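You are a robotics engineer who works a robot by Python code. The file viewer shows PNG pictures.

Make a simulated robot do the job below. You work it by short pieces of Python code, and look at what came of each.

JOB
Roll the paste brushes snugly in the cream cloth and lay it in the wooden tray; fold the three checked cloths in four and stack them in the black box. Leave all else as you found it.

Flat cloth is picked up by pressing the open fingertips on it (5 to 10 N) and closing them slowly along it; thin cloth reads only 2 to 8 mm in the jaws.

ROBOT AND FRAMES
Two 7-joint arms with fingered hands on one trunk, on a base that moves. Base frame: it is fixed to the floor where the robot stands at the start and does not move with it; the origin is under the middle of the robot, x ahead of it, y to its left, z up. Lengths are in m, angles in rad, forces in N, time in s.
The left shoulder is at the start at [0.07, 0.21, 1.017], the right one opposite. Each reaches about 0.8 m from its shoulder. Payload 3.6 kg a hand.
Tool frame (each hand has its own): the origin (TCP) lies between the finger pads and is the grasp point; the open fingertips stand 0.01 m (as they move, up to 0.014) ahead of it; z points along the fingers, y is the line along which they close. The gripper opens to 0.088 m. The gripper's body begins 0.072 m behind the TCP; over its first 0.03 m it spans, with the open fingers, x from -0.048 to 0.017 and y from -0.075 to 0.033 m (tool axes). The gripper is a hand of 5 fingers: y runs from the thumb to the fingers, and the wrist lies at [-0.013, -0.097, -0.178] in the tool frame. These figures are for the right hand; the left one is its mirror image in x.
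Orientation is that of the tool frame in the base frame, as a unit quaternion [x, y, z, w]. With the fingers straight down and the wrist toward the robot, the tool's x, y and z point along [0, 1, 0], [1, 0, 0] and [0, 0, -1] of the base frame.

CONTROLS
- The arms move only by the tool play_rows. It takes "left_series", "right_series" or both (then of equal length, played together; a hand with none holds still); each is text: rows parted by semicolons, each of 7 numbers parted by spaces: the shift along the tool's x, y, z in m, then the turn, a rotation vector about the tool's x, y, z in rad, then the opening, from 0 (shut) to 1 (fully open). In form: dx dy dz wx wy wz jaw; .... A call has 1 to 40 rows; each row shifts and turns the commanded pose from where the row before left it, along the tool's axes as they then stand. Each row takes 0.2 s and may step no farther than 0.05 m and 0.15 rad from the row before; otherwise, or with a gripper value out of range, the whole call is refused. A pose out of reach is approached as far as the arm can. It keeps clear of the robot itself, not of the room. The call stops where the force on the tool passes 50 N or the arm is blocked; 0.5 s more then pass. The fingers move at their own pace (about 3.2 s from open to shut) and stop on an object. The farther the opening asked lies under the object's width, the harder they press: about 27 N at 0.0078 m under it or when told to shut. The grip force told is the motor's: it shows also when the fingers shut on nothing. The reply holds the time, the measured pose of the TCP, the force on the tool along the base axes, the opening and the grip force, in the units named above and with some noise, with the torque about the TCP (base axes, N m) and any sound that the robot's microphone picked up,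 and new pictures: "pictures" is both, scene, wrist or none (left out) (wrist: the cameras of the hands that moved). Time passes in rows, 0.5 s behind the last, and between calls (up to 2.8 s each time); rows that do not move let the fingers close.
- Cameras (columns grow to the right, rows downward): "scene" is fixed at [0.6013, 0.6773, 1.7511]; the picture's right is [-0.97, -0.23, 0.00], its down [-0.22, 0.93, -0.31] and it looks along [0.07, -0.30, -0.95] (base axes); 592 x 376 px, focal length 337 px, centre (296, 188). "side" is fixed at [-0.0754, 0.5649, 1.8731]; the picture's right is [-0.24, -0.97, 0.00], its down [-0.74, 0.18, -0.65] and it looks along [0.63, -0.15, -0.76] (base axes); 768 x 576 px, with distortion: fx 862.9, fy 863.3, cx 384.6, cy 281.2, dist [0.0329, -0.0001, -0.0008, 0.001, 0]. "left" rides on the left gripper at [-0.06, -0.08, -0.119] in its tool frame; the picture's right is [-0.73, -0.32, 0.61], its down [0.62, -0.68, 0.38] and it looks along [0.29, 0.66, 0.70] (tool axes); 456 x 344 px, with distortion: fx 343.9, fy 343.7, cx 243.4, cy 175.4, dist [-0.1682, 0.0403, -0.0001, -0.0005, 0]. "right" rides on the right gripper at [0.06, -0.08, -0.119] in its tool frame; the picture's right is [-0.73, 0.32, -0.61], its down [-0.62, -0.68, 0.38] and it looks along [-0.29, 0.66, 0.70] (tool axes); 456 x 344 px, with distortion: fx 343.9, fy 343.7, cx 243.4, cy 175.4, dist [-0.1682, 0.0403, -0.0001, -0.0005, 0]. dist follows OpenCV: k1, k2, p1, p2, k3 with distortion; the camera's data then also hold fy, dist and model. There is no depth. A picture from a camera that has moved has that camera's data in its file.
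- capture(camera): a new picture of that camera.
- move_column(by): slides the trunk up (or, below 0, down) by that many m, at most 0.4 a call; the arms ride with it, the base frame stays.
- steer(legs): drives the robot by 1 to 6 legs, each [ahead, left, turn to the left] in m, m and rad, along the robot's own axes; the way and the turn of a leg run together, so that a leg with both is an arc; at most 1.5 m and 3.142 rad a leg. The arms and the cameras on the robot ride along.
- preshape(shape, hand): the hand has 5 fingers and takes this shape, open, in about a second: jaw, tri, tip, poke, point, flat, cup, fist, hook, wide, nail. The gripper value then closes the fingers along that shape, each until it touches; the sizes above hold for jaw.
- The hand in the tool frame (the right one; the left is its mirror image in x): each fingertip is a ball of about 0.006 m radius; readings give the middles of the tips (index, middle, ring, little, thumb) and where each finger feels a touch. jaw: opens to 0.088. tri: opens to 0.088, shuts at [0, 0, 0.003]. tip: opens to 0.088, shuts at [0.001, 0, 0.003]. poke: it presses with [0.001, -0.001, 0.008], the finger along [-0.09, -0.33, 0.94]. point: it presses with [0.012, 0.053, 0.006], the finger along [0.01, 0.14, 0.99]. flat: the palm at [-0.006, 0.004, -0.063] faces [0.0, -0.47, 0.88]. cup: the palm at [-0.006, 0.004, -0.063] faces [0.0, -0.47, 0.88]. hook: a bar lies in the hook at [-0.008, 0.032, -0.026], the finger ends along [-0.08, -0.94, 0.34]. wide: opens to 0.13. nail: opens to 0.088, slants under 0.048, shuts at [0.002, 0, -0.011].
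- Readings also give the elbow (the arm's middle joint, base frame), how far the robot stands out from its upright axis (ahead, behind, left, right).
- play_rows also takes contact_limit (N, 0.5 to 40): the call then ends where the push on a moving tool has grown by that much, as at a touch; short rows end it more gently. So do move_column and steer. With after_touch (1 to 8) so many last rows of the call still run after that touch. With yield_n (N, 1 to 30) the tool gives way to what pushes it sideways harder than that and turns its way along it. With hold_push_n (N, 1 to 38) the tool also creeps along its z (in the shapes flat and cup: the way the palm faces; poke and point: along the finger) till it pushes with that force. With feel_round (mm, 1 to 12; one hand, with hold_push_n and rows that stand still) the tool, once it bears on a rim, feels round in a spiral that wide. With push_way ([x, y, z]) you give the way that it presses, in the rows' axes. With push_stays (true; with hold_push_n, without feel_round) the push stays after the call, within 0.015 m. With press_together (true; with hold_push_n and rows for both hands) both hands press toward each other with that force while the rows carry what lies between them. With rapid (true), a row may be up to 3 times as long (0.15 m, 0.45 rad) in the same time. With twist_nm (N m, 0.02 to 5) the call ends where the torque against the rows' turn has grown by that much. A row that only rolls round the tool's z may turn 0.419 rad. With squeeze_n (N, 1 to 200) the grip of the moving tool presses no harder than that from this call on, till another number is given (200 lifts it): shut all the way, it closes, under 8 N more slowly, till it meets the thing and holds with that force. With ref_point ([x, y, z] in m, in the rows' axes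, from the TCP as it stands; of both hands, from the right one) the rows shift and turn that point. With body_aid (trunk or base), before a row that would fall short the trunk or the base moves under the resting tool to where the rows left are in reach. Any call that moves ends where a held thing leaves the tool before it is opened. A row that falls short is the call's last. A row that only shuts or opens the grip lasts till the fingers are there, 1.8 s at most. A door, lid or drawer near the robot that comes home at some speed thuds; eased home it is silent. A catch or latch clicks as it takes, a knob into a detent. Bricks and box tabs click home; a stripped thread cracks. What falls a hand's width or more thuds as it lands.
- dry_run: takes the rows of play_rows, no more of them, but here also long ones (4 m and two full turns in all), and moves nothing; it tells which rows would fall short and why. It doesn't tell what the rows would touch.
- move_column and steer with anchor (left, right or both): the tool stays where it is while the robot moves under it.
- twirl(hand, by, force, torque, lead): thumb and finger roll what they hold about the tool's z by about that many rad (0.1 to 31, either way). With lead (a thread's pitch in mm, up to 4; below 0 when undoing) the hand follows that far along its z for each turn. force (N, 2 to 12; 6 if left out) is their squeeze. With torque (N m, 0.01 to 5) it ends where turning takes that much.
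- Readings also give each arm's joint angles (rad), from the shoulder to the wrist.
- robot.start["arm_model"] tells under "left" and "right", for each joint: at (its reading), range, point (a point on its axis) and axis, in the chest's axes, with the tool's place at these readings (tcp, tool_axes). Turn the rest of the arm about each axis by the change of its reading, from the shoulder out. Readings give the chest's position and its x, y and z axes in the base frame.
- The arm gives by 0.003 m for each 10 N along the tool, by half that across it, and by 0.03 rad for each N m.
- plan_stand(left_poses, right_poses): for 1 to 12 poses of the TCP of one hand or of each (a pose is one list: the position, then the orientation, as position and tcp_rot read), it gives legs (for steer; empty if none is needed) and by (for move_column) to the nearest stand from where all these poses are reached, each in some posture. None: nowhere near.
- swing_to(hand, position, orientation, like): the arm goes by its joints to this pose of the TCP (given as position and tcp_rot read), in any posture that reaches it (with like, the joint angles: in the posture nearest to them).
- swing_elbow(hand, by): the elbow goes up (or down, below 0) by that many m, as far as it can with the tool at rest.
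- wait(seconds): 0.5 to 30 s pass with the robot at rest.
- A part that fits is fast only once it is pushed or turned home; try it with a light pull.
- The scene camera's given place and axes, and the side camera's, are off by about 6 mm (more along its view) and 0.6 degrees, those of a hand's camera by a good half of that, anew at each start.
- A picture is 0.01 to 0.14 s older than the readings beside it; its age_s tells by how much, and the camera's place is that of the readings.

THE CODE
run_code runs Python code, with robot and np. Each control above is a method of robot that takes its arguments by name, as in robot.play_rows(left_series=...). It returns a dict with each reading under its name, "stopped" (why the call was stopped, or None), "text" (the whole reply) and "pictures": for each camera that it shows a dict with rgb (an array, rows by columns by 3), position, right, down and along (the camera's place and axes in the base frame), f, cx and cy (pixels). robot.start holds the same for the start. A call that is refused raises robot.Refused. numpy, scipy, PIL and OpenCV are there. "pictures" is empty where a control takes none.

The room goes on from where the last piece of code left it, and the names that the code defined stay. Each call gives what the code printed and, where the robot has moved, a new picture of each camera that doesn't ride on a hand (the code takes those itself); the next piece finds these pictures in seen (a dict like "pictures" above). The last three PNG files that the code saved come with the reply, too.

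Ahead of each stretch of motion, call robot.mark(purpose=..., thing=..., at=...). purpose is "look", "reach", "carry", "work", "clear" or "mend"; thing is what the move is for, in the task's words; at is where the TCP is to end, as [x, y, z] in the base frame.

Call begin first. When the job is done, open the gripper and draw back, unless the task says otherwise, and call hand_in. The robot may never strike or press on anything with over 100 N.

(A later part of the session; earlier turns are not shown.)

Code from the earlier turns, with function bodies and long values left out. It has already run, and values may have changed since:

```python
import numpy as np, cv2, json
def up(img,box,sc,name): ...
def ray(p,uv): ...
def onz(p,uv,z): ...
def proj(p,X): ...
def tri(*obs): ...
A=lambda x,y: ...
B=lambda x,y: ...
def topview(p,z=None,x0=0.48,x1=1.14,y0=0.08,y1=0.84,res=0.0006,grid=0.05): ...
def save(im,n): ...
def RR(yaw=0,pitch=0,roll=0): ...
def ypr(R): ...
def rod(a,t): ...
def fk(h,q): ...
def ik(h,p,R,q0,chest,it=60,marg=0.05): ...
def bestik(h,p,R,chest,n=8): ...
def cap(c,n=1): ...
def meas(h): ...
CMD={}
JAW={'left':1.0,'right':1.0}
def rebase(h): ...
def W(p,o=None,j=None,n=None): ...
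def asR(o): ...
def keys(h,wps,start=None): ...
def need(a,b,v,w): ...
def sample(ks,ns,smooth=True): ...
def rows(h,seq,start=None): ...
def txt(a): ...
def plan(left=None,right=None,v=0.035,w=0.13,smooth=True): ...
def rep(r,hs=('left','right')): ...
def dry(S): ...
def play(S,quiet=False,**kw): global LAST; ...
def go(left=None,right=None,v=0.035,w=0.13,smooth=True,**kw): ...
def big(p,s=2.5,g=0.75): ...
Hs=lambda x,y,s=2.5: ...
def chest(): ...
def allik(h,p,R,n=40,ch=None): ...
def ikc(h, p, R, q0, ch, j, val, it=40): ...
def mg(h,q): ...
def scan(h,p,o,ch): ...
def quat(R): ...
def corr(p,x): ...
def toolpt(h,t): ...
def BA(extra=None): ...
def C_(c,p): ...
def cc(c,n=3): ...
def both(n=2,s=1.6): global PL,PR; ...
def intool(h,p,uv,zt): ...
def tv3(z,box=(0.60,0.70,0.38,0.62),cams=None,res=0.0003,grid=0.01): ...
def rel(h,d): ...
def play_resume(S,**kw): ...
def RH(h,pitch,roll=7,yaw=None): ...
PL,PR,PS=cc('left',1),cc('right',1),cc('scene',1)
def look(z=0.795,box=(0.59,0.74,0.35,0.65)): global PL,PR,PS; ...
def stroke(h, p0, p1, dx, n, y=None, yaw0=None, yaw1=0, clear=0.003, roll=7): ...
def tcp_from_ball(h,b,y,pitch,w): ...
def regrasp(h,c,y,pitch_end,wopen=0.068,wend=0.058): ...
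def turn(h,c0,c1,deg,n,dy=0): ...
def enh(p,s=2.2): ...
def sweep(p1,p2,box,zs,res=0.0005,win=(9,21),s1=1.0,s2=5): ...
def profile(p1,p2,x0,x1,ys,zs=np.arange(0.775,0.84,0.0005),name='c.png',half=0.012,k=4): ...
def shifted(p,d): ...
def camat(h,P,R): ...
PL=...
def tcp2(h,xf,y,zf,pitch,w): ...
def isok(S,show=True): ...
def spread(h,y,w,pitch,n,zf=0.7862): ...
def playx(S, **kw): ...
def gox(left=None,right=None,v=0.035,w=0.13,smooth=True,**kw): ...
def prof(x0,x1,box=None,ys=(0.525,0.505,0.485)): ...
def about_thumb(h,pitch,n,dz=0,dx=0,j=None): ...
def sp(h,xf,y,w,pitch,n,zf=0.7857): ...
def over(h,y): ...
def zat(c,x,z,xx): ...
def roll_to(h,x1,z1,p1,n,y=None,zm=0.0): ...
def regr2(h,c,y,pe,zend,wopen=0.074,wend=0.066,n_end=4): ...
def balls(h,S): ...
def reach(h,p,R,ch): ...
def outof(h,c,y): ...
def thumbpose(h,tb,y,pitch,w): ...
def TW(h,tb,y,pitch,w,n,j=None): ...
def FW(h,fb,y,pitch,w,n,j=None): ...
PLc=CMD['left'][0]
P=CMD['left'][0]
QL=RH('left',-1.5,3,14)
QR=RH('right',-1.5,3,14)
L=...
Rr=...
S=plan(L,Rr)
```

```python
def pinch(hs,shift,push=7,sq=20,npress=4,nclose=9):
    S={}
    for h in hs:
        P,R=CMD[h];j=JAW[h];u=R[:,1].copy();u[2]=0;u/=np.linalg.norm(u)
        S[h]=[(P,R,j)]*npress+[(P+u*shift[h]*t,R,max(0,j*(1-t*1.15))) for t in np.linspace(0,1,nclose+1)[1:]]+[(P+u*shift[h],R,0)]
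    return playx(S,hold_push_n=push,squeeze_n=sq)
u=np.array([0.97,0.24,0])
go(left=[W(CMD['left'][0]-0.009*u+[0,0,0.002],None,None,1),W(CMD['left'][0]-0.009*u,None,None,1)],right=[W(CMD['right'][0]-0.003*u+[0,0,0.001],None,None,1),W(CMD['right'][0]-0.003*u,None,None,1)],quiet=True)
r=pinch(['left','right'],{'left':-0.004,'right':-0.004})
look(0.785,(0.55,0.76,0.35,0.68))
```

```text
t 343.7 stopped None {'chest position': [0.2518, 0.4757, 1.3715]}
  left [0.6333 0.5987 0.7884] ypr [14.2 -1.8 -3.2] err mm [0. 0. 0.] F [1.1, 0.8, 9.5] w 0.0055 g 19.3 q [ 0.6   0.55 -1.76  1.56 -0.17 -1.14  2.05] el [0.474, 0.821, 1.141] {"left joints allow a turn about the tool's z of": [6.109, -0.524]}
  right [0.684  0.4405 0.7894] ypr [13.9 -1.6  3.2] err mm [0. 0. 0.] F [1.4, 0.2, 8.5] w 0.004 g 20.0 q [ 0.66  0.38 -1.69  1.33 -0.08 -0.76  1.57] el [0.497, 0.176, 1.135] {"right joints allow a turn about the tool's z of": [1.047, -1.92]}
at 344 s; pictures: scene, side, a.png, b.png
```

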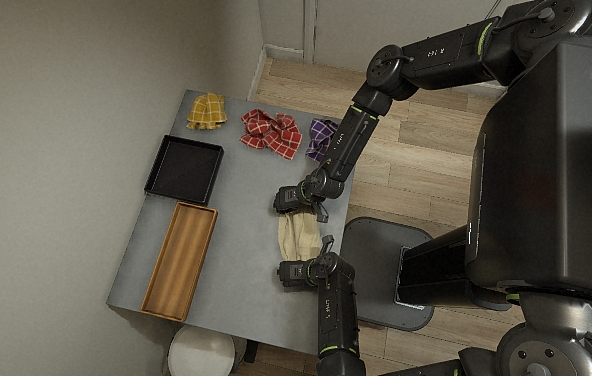

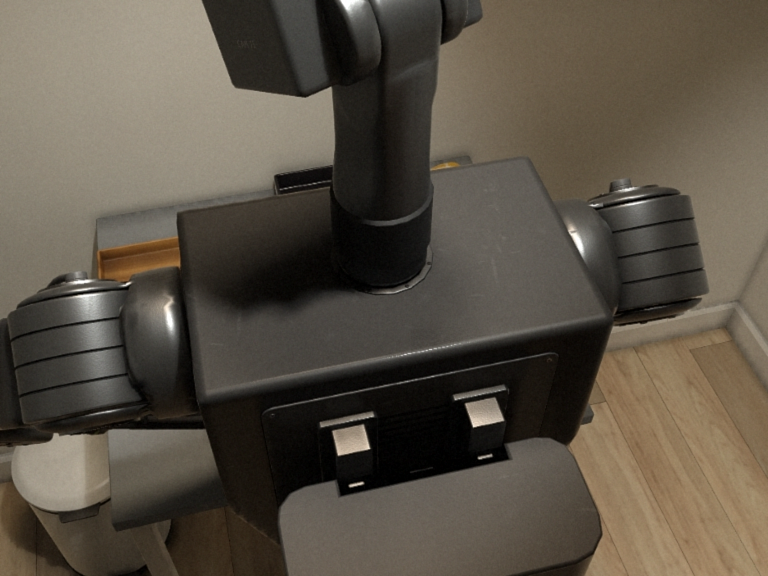

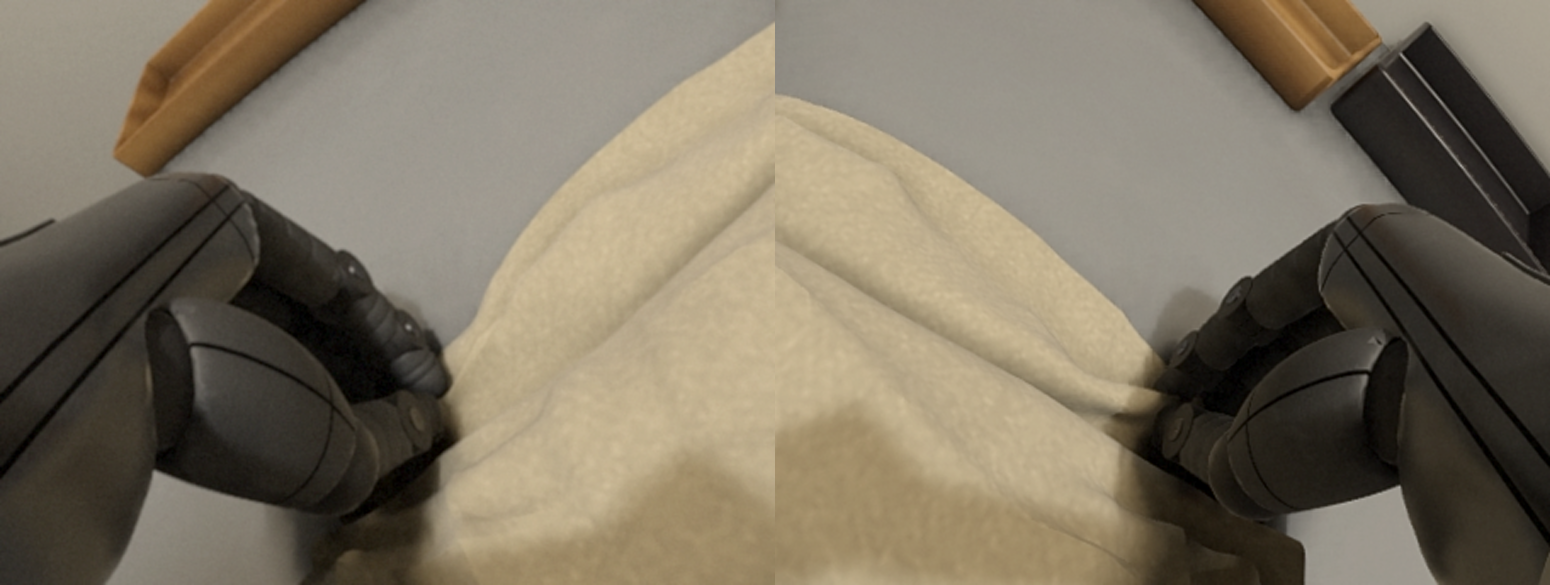

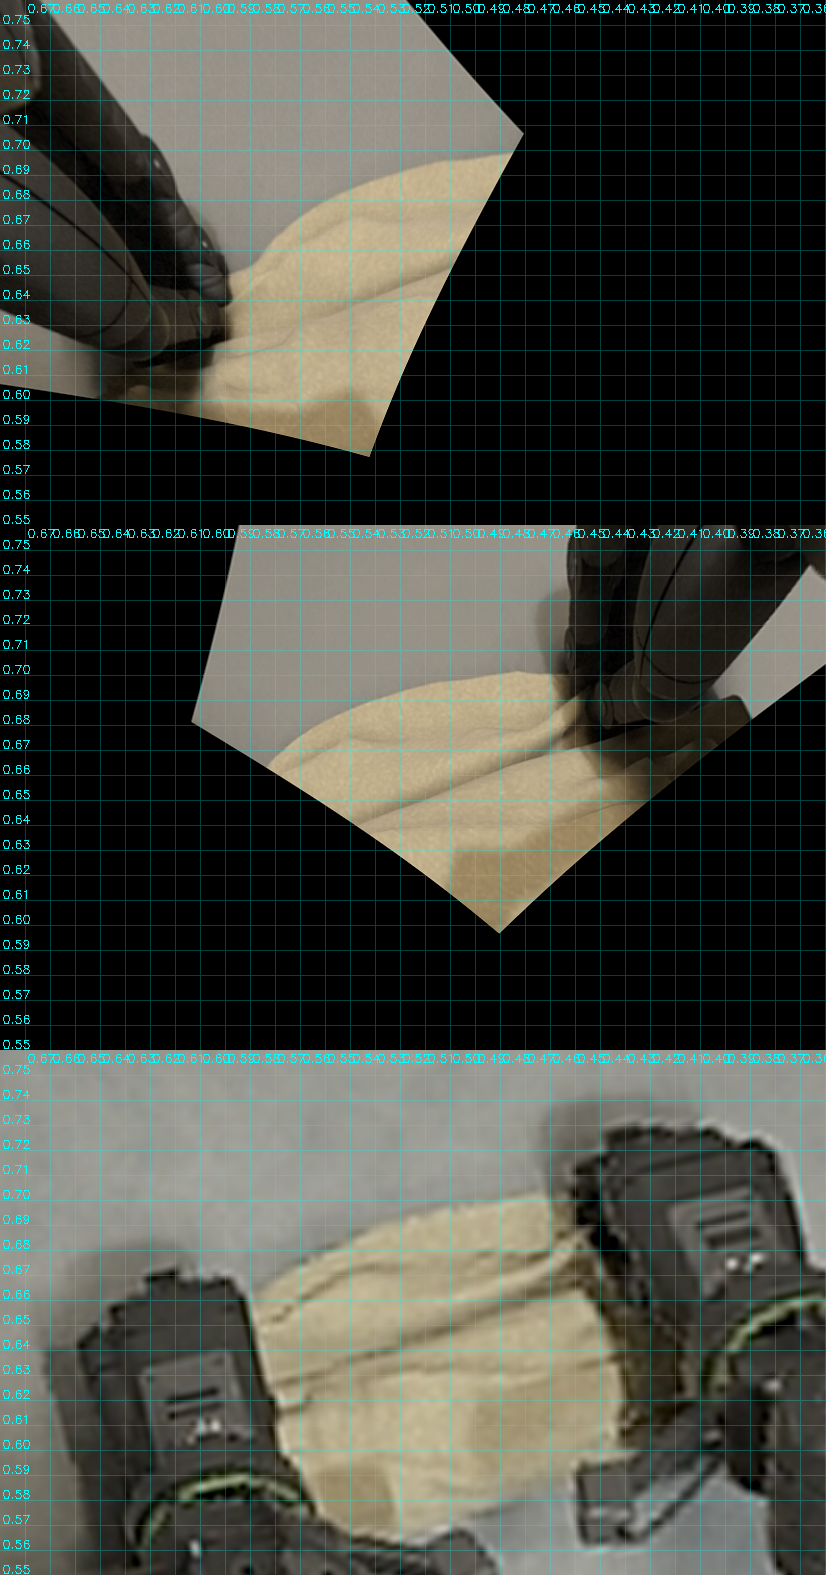

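```python
robot.mark(purpose='mend',thing='cream cloth',at=[0.70,0.60,0.89])
JAW['left']=JAW['right']=0
L=[W((0.640,0.599,0.800),None,0,2),W((0.700,0.600,0.812),RH('left',-3,3,0),0,6),W((0.700,0.600,0.885),RH('left',-8,3,0),0,8)]
Rr=[W((0.687,0.440,0.800),None,0,2),W((0.700,0.434,0.812),RH('right',-3,3,0),0,6),W((0.700,0.434,0.885),RH('right',-8,3,0),0,8)]
S=plan(L,Rr)
if isok(S):
    r=play(S)
    for h in ('left','right'):rebase(h)
    look(0.79,(0.50,0.76,0.35,0.68))
```

```text
t 347.6 stopped None {'chest position': [0.2541, 0.4757, 1.3711]}
  left [0.7006 0.5995 0.8814] ypr [-0.3 -7.5 -2.9] err mm [ 0.6 -0.5 -3.6] F [0.4, -0.2, -0.8] w 0.0023 g 19.8 q [ 0.83  0.7  -1.78  1.79 -0.11 -1.05  1.81] el [0.505, 0.861, 1.196] {"left joints allow a turn about the tool's z of": [5.934, -0.524]}
  right [0.6998 0.4333 0.8821] ypr [ 0.2 -7.8  2.7] err mm [-0.2 -0.7 -2.9] F [0.5, -0.4, -0.6] w 0.0013 g 19.9 q [ 0.67  0.48 -1.57  1.69 -0.13 -1.17  1.64] el [0.497, 0.149, 1.147] {"right joints allow a turn about the tool's z of": [0.349, -6.109]}
at 348 s; pictures: scene, side, a.png, b.png
```

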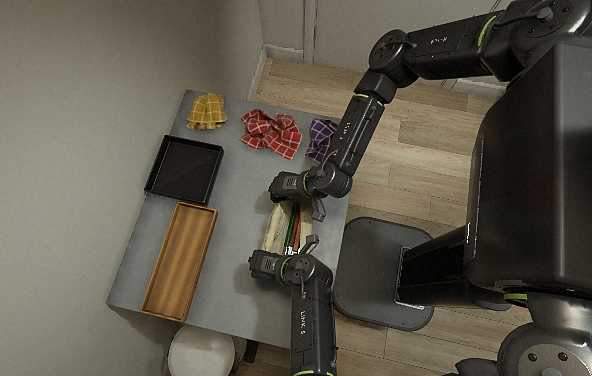

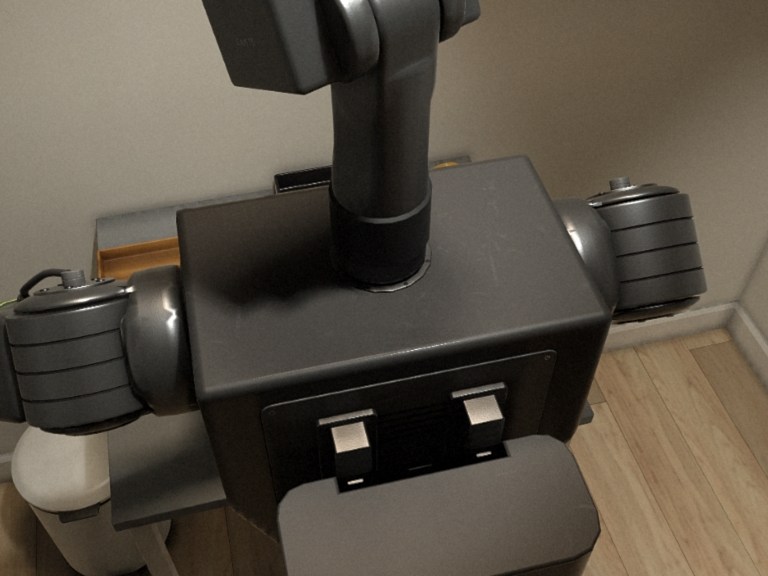

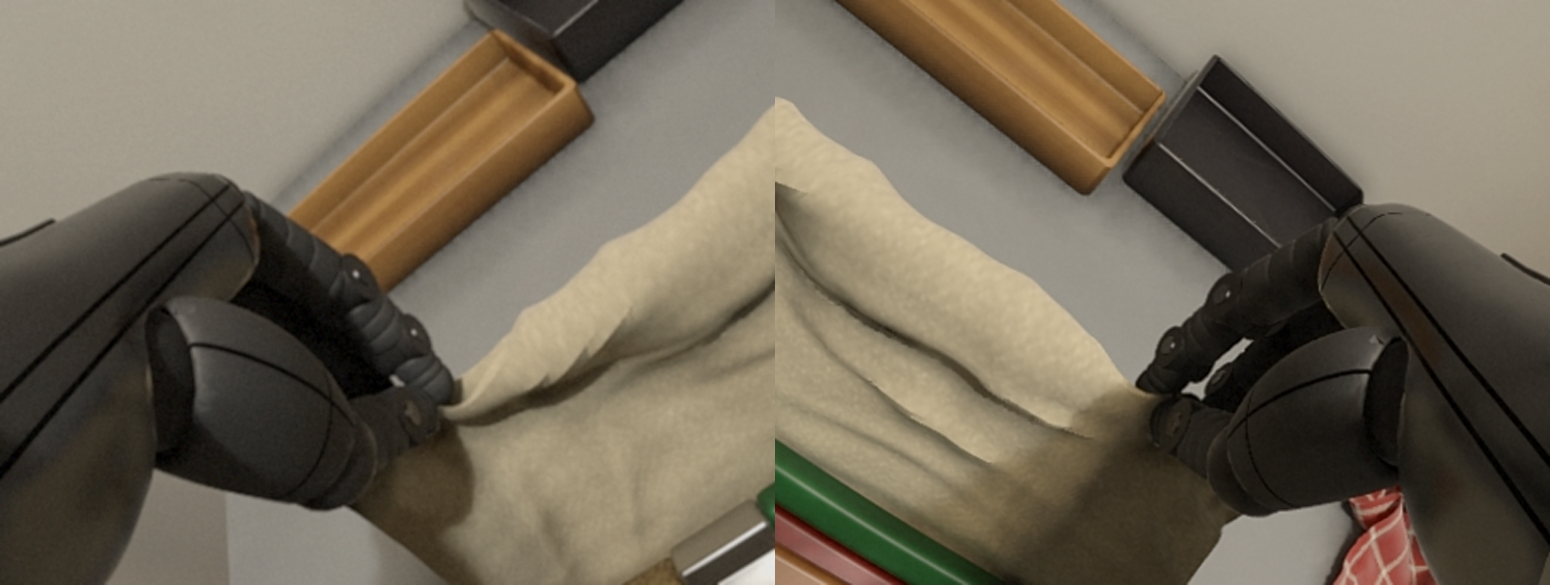

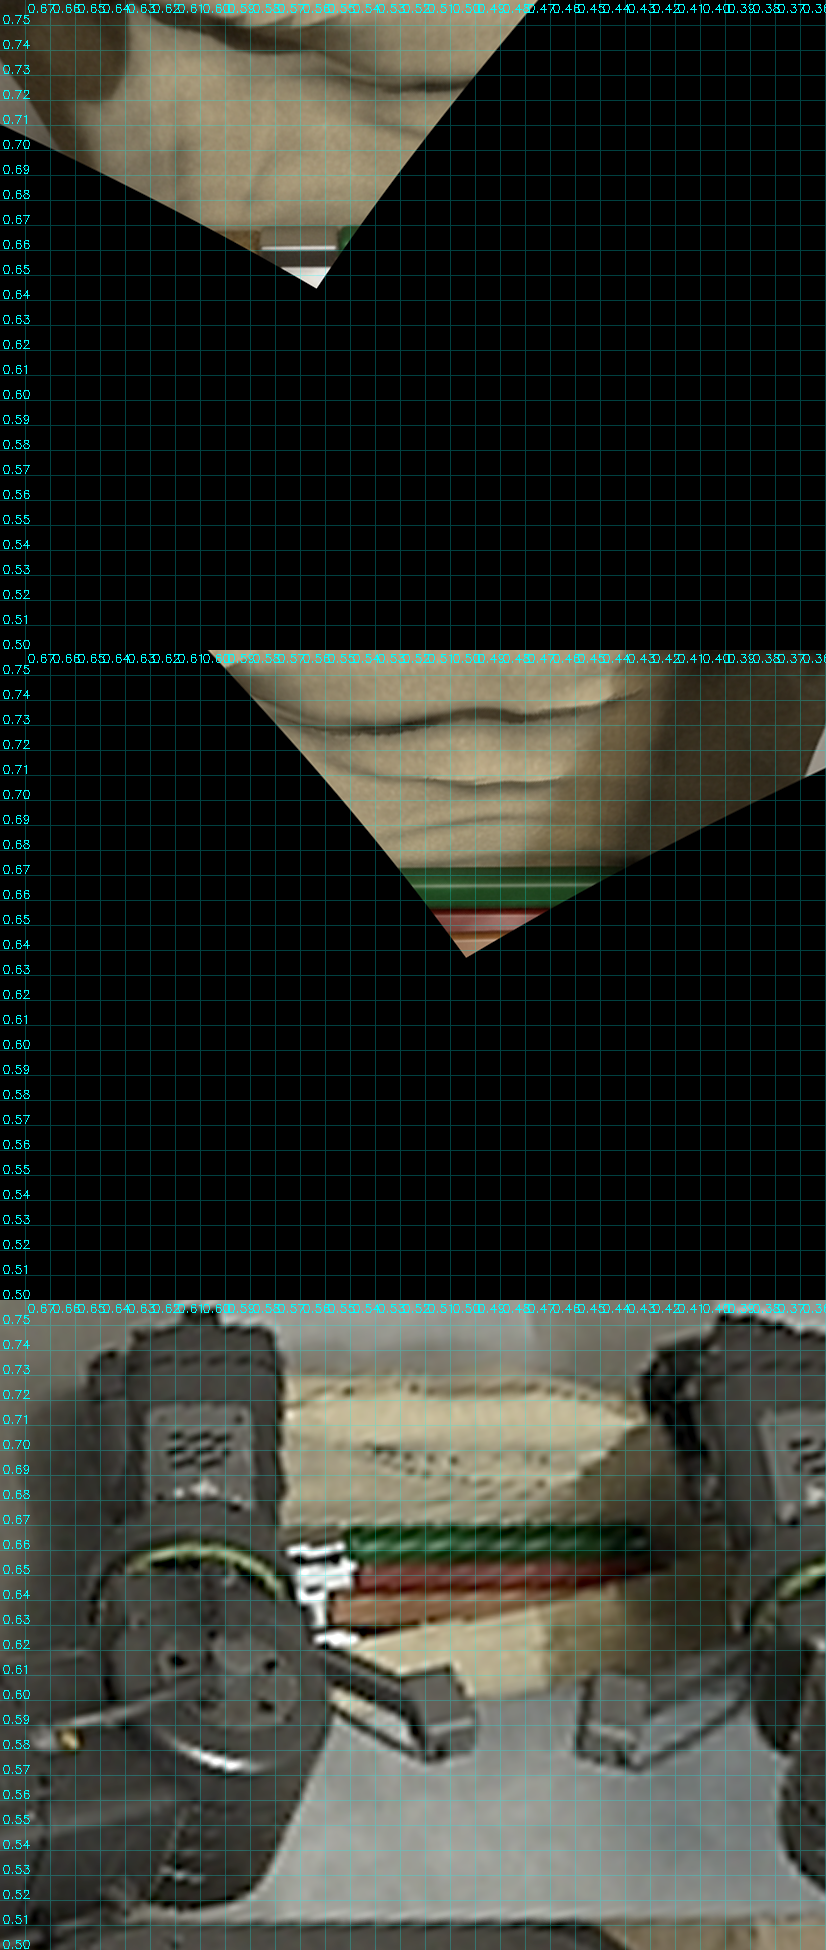

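```python
PS=cc('scene',8)
im=PS['rgb'][185:290,240:345]
save(cv2.resize(im,None,fx=9,fy=9,interpolation=cv2.INTER_CUBIC),'a.png')
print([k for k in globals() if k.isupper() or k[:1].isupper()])
```

```text
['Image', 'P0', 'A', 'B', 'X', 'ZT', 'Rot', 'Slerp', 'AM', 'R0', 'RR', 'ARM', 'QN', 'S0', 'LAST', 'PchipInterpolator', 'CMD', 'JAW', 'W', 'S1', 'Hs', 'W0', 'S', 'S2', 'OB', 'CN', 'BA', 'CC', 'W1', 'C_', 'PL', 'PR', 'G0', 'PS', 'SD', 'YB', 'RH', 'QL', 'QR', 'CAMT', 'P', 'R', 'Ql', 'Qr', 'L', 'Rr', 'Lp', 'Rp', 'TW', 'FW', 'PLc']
at 348 s; pictures: a.png
```

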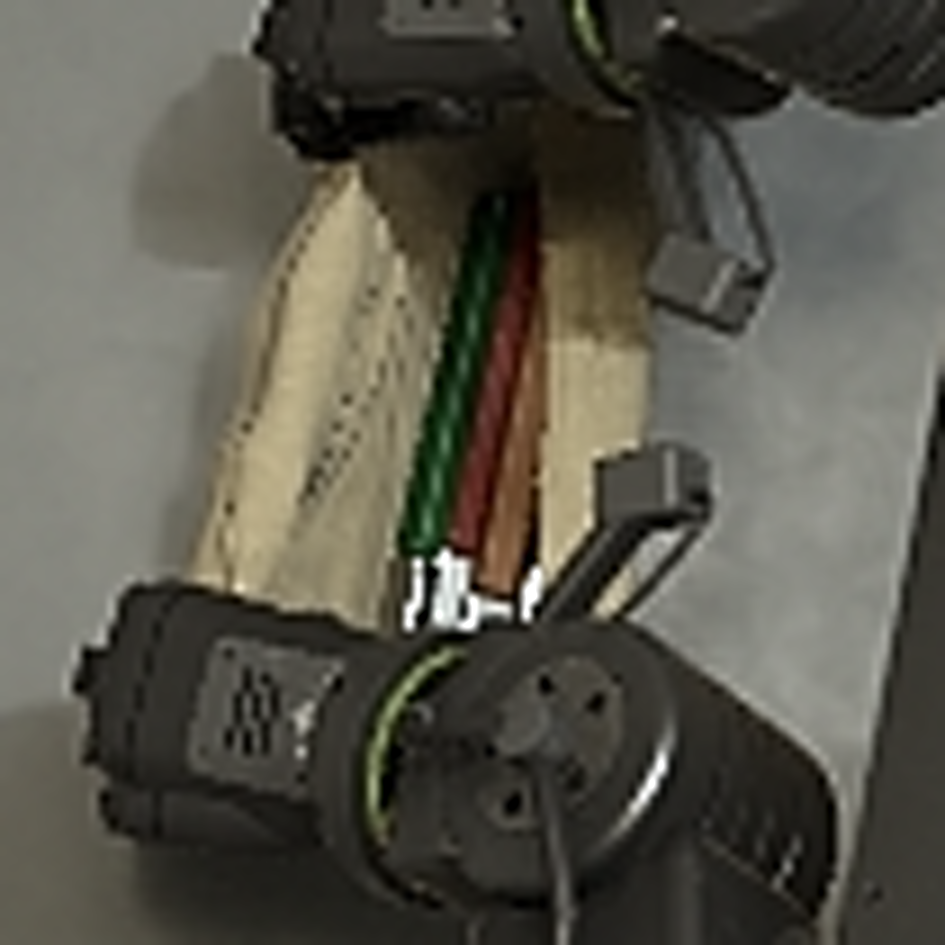

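```python
robot.mark(purpose='mend',thing='cream cloth',at=[0.785,0.60,0.797])
def lay(h,y): 
    return [W((0.745,y,0.850),RH(h,-8,3,0),0,3),W((0.783,y,0.7985),RH(h,-4,3,0),0,5),W((0.784,y,0.7955),RH(h,-3,3,0),0,1),W((0.797,y,0.7965),RH(h,-3,3,0),0.036/0.088,7),W((0.790,y,0.835),RH(h,-5,3,0),0.040/0.088,3)]
S=plan(lay('left',0.600),lay('right',0.434))
if isok(S):
    r=playx(S)
    look(0.79,(0.50,0.86,0.35,0.68))
```

```text
t 352.7 stopped None {'chest position': [0.2549, 0.4757, 1.3712]}
  left [0.7899 0.6006 0.8351] ypr [-0.1 -5.  -2.9] err mm [-0.1  0.6  0.1] F [0.3, 0.1, -0.3] w 0.0384 g 0.1 q [ 0.88  0.5  -1.77  1.29  0.06 -0.74  1.73] el [0.538, 0.805, 1.187] {"left joints allow a turn about the tool's z of": [1.745, -1.745]}
  right [0.7902 0.4338 0.8348] ypr [ 0.  -4.9  2.9] err mm [ 0.2 -0.2 -0.2] F [0.7, 0.2, -1.0] w 0.0393 g 0.1 q [ 0.77  0.28 -1.57  1.16  0.04 -0.84  1.57] el [0.53, 0.207, 1.153] {"right joints allow a turn about the tool's z of": [1.222, -1.571]}
at 353 s; pictures: scene, side, a.png
```

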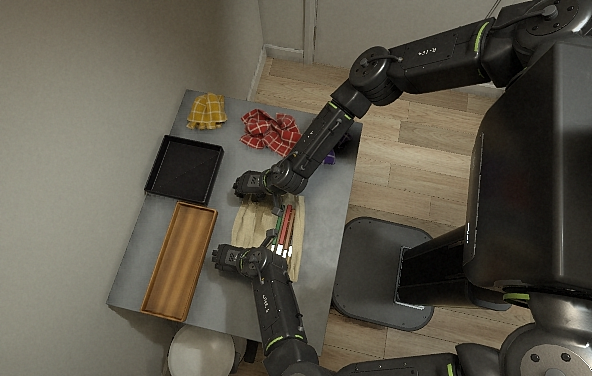

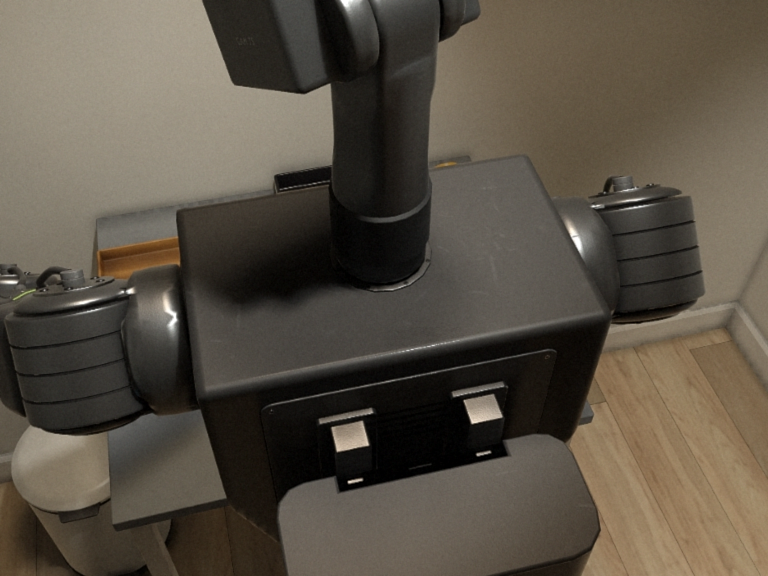

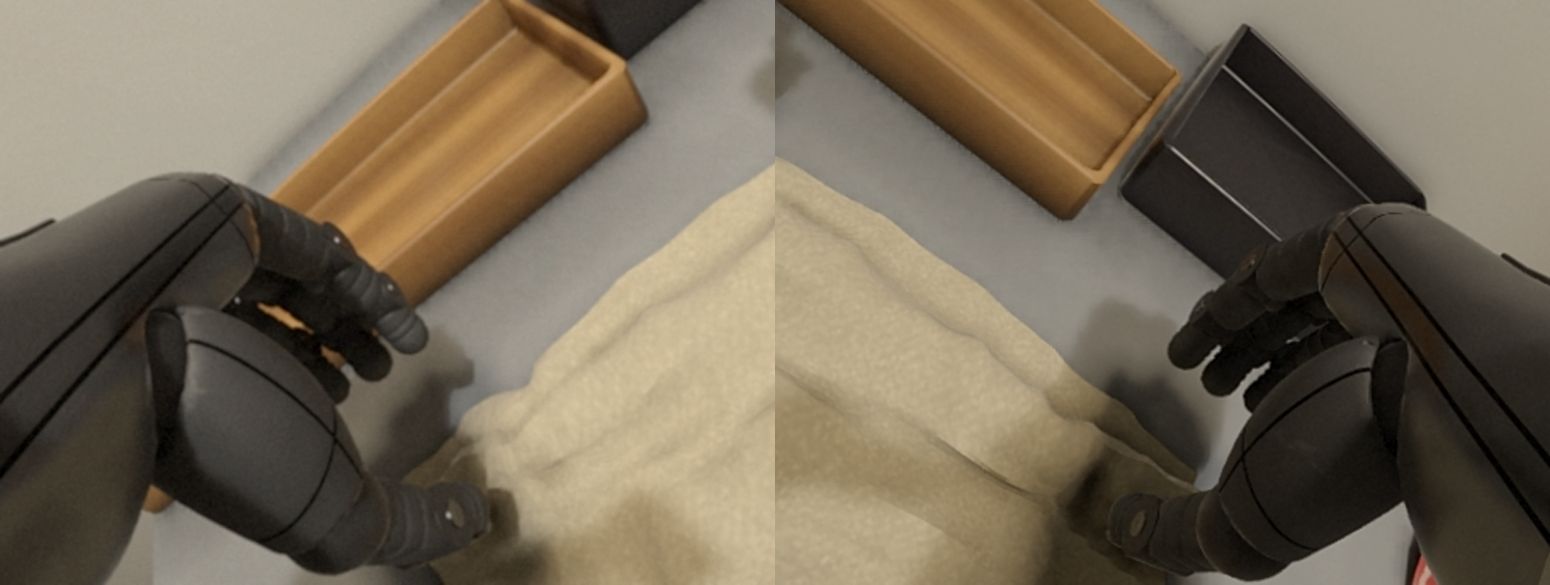

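```python
PS=cc('scene',8)
save(topview(PS,0.792,0.52,0.86,0.35,0.68,0.0003,0.01),'a.png')
save(tv3(0.785,(0.70,0.86,0.35,0.68),cams=(PL,PR),res=0.0004),'b.png')
```

```text
at 353 s; pictures: a.png, b.png
```

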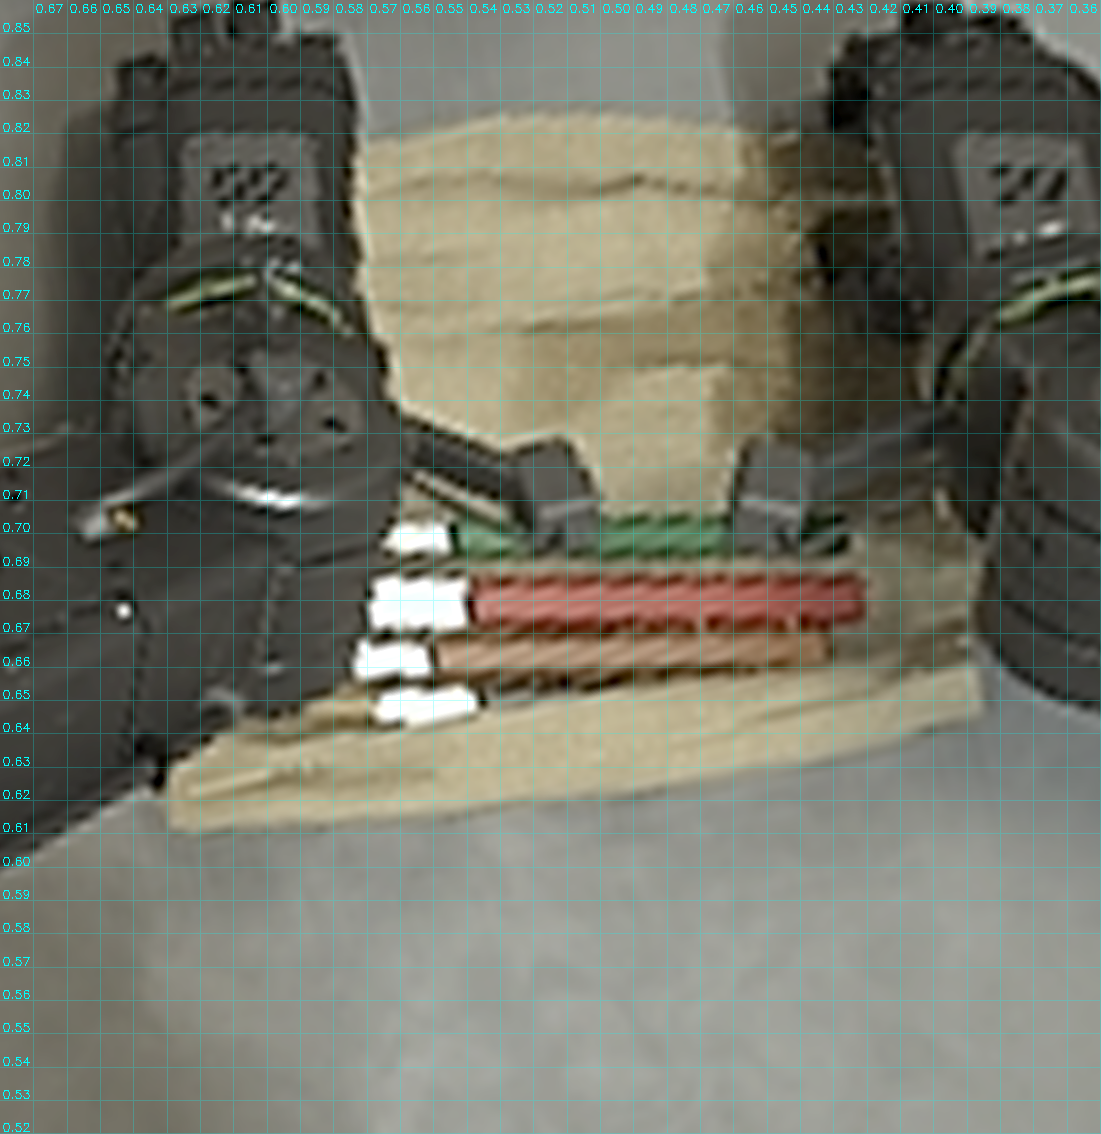

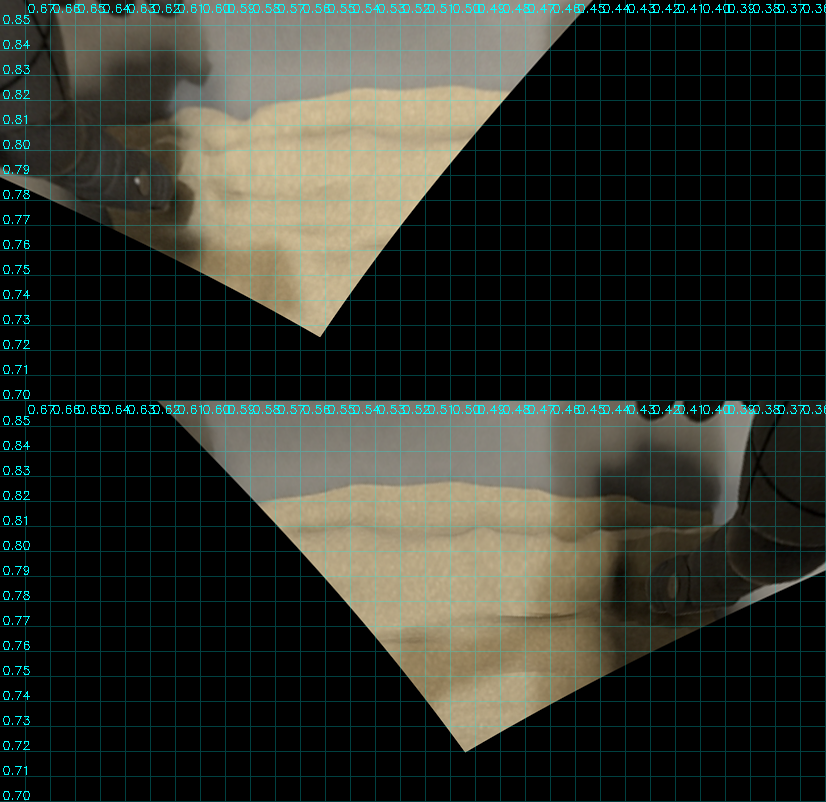

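```python
robot.mark(purpose='mend',thing='cream cloth',at=[0.615,0.585,0.83])
S=plan([W((0.70,0.592,0.850),RH('left',0,5,3),0.03/0.088,4),W((0.612,0.585,0.832),RH('left',8,7,5),0.024/0.088,5)],[W((0.71,0.442,0.850),RH('right',0,5,3),0.03/0.088,4),W((0.628,0.450,0.832),RH('right',8,7,5),0.024/0.088,5)])
if isok(S):
    r=playx(S)
    PL,PR,PS=cc('left',2),cc('right',2),cc('scene',4)
    save(np.hstack([big(PL,1.7),big(PR,1.7)]),'a.png');save(tv3(0.793,(0.58,0.74,0.37,0.66),res=0.0003),'b.png')
```

```text
t 355.2 stopped None {'chest position': [0.2538, 0.4757, 1.3719]}
  left [0.6117 0.5854 0.8313] ypr [ 5.3  7.8 -6.8] err mm [-0.3  0.4 -0.7] F [-0.8, -0.2, 0.2] w 0.0244 g 0.0 q [ 0.73  0.68 -1.82  1.79  0.05 -1.05  1.9 ] el [0.489, 0.854, 1.176] {"left joints allow a turn about the tool's z of": [6.109, -0.524]}
  right [0.6285 0.4501 0.8314] ypr [5.  7.9 7.1] err mm [ 0.5  0.1 -0.6] F [1.4, 0.9, -0.4] w 0.0241 g 0.0 q [ 0.63  0.47 -1.62  1.64  0.11 -1.03  1.57] el [0.487, 0.152, 1.139] {"right joints allow a turn about the tool's z of": [0.524, -2.967]}
at 355 s; pictures: scene, side, a.png, b.png
```

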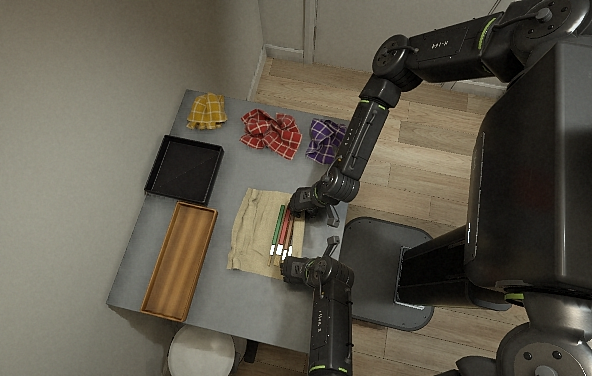

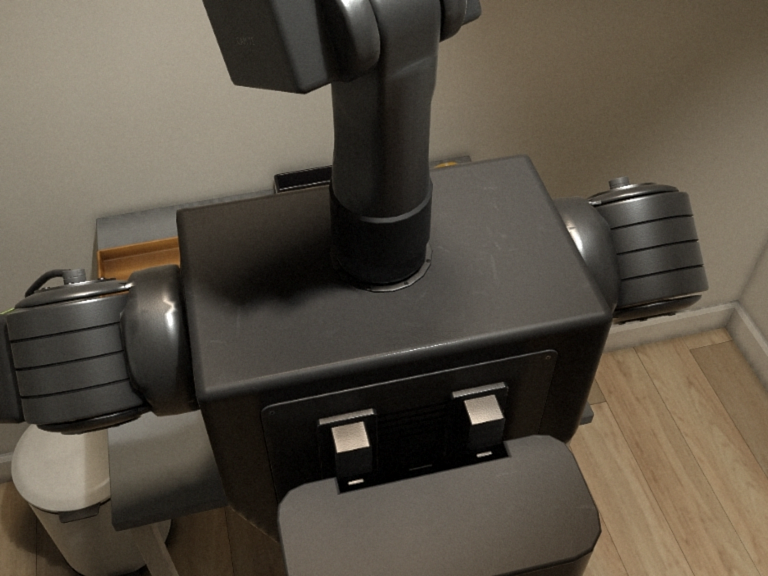

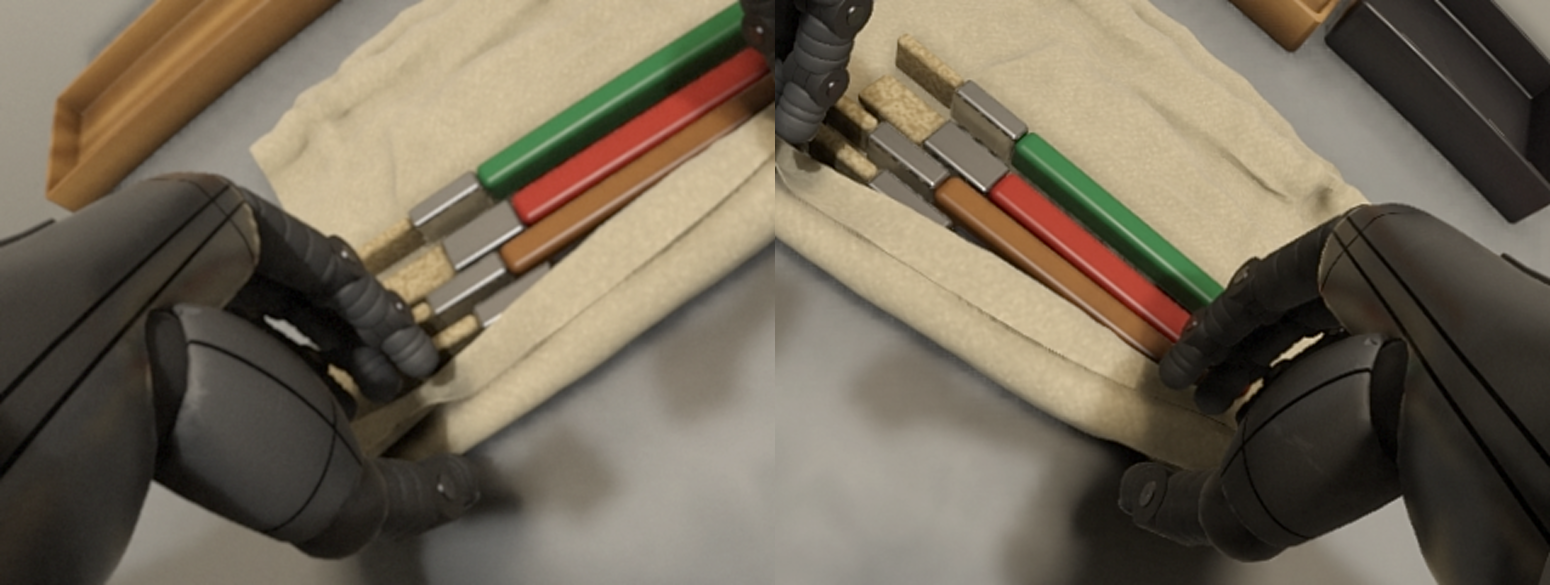

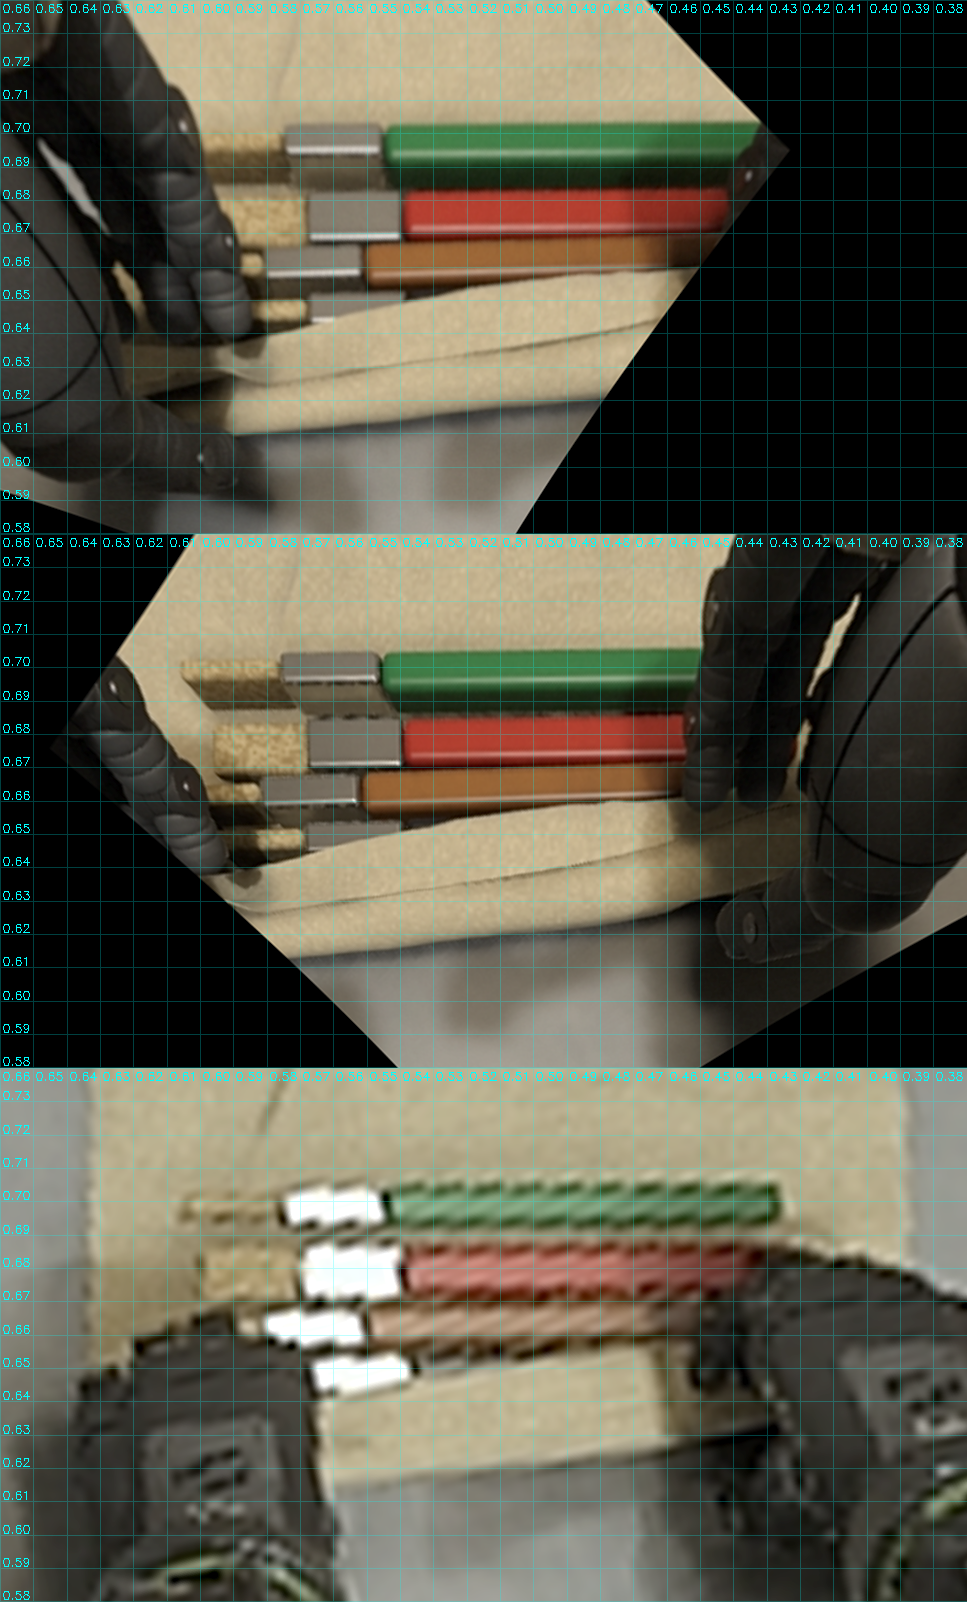

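```python
def FY(h,fb,y,pitch,w,n,yaw=0,roll=7,j=None):
    Q=RH(h,pitch,roll,yaw);ft=np.array([0.009 if h=='left' else -0.009,w/2+0.0065,0.003]);p=np.array([fb[0],y,fb[1]])-Q@ft
    return W(p,Q,w/0.088 if j is None else j,n)
robot.mark(purpose='mend',thing='cream cloth',at=[0.575,0.558,0.793])
L=[FY('left',(0.631,0.808),0.567,12,0.020,3,3),FY('left',(0.631,0.7905),0.567,12,0.020,3,3),FY('left',(0.590,0.7890),0.567,12,0.020,6,3)]
Rr=[FY('right',(0.654,0.808),0.410,12,0.020,3,3),FY('right',(0.654,0.7905),0.410,12,0.020,3,3),FY('right',(0.608,0.7890),0.410,12,0.020,6,3)]
S=plan(L,Rr,smooth=False)
if isok(S):
    r=playx(S)
    look(0.787,(0.52,0.76,0.35,0.68))
```

```text
t 358.3 stopped None {'chest position': [0.2538, 0.4754, 1.3711]}
  left [0.5758 0.5577 0.796 ] ypr [ 3.1 11.9 -6.9] err mm [ 0.6  0.1 -0.4] F [-0.8, -0.2, -0.3] w 0.0195 g 0.0 q [ 0.66  0.58 -1.83  1.7   0.06 -1.02  1.89] el [0.484, 0.829, 1.152] {"left joints allow a turn about the tool's z of": [6.109, -1.571]}
  right [0.593  0.4177 0.7964] ypr [ 3.  11.9  7.1] err mm [ 0.7 -0.1 -0. ] F [1.5, 1.3, 0.2] w 0.0212 g 0.0 q [ 0.57  0.52 -1.65  1.62  0.1  -0.97  1.62] el [0.468, 0.135, 1.134] {"right joints allow a turn about the tool's z of": [2.269, -2.967]}
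at 358 s; pictures: scene, side, a.png, b.png
```

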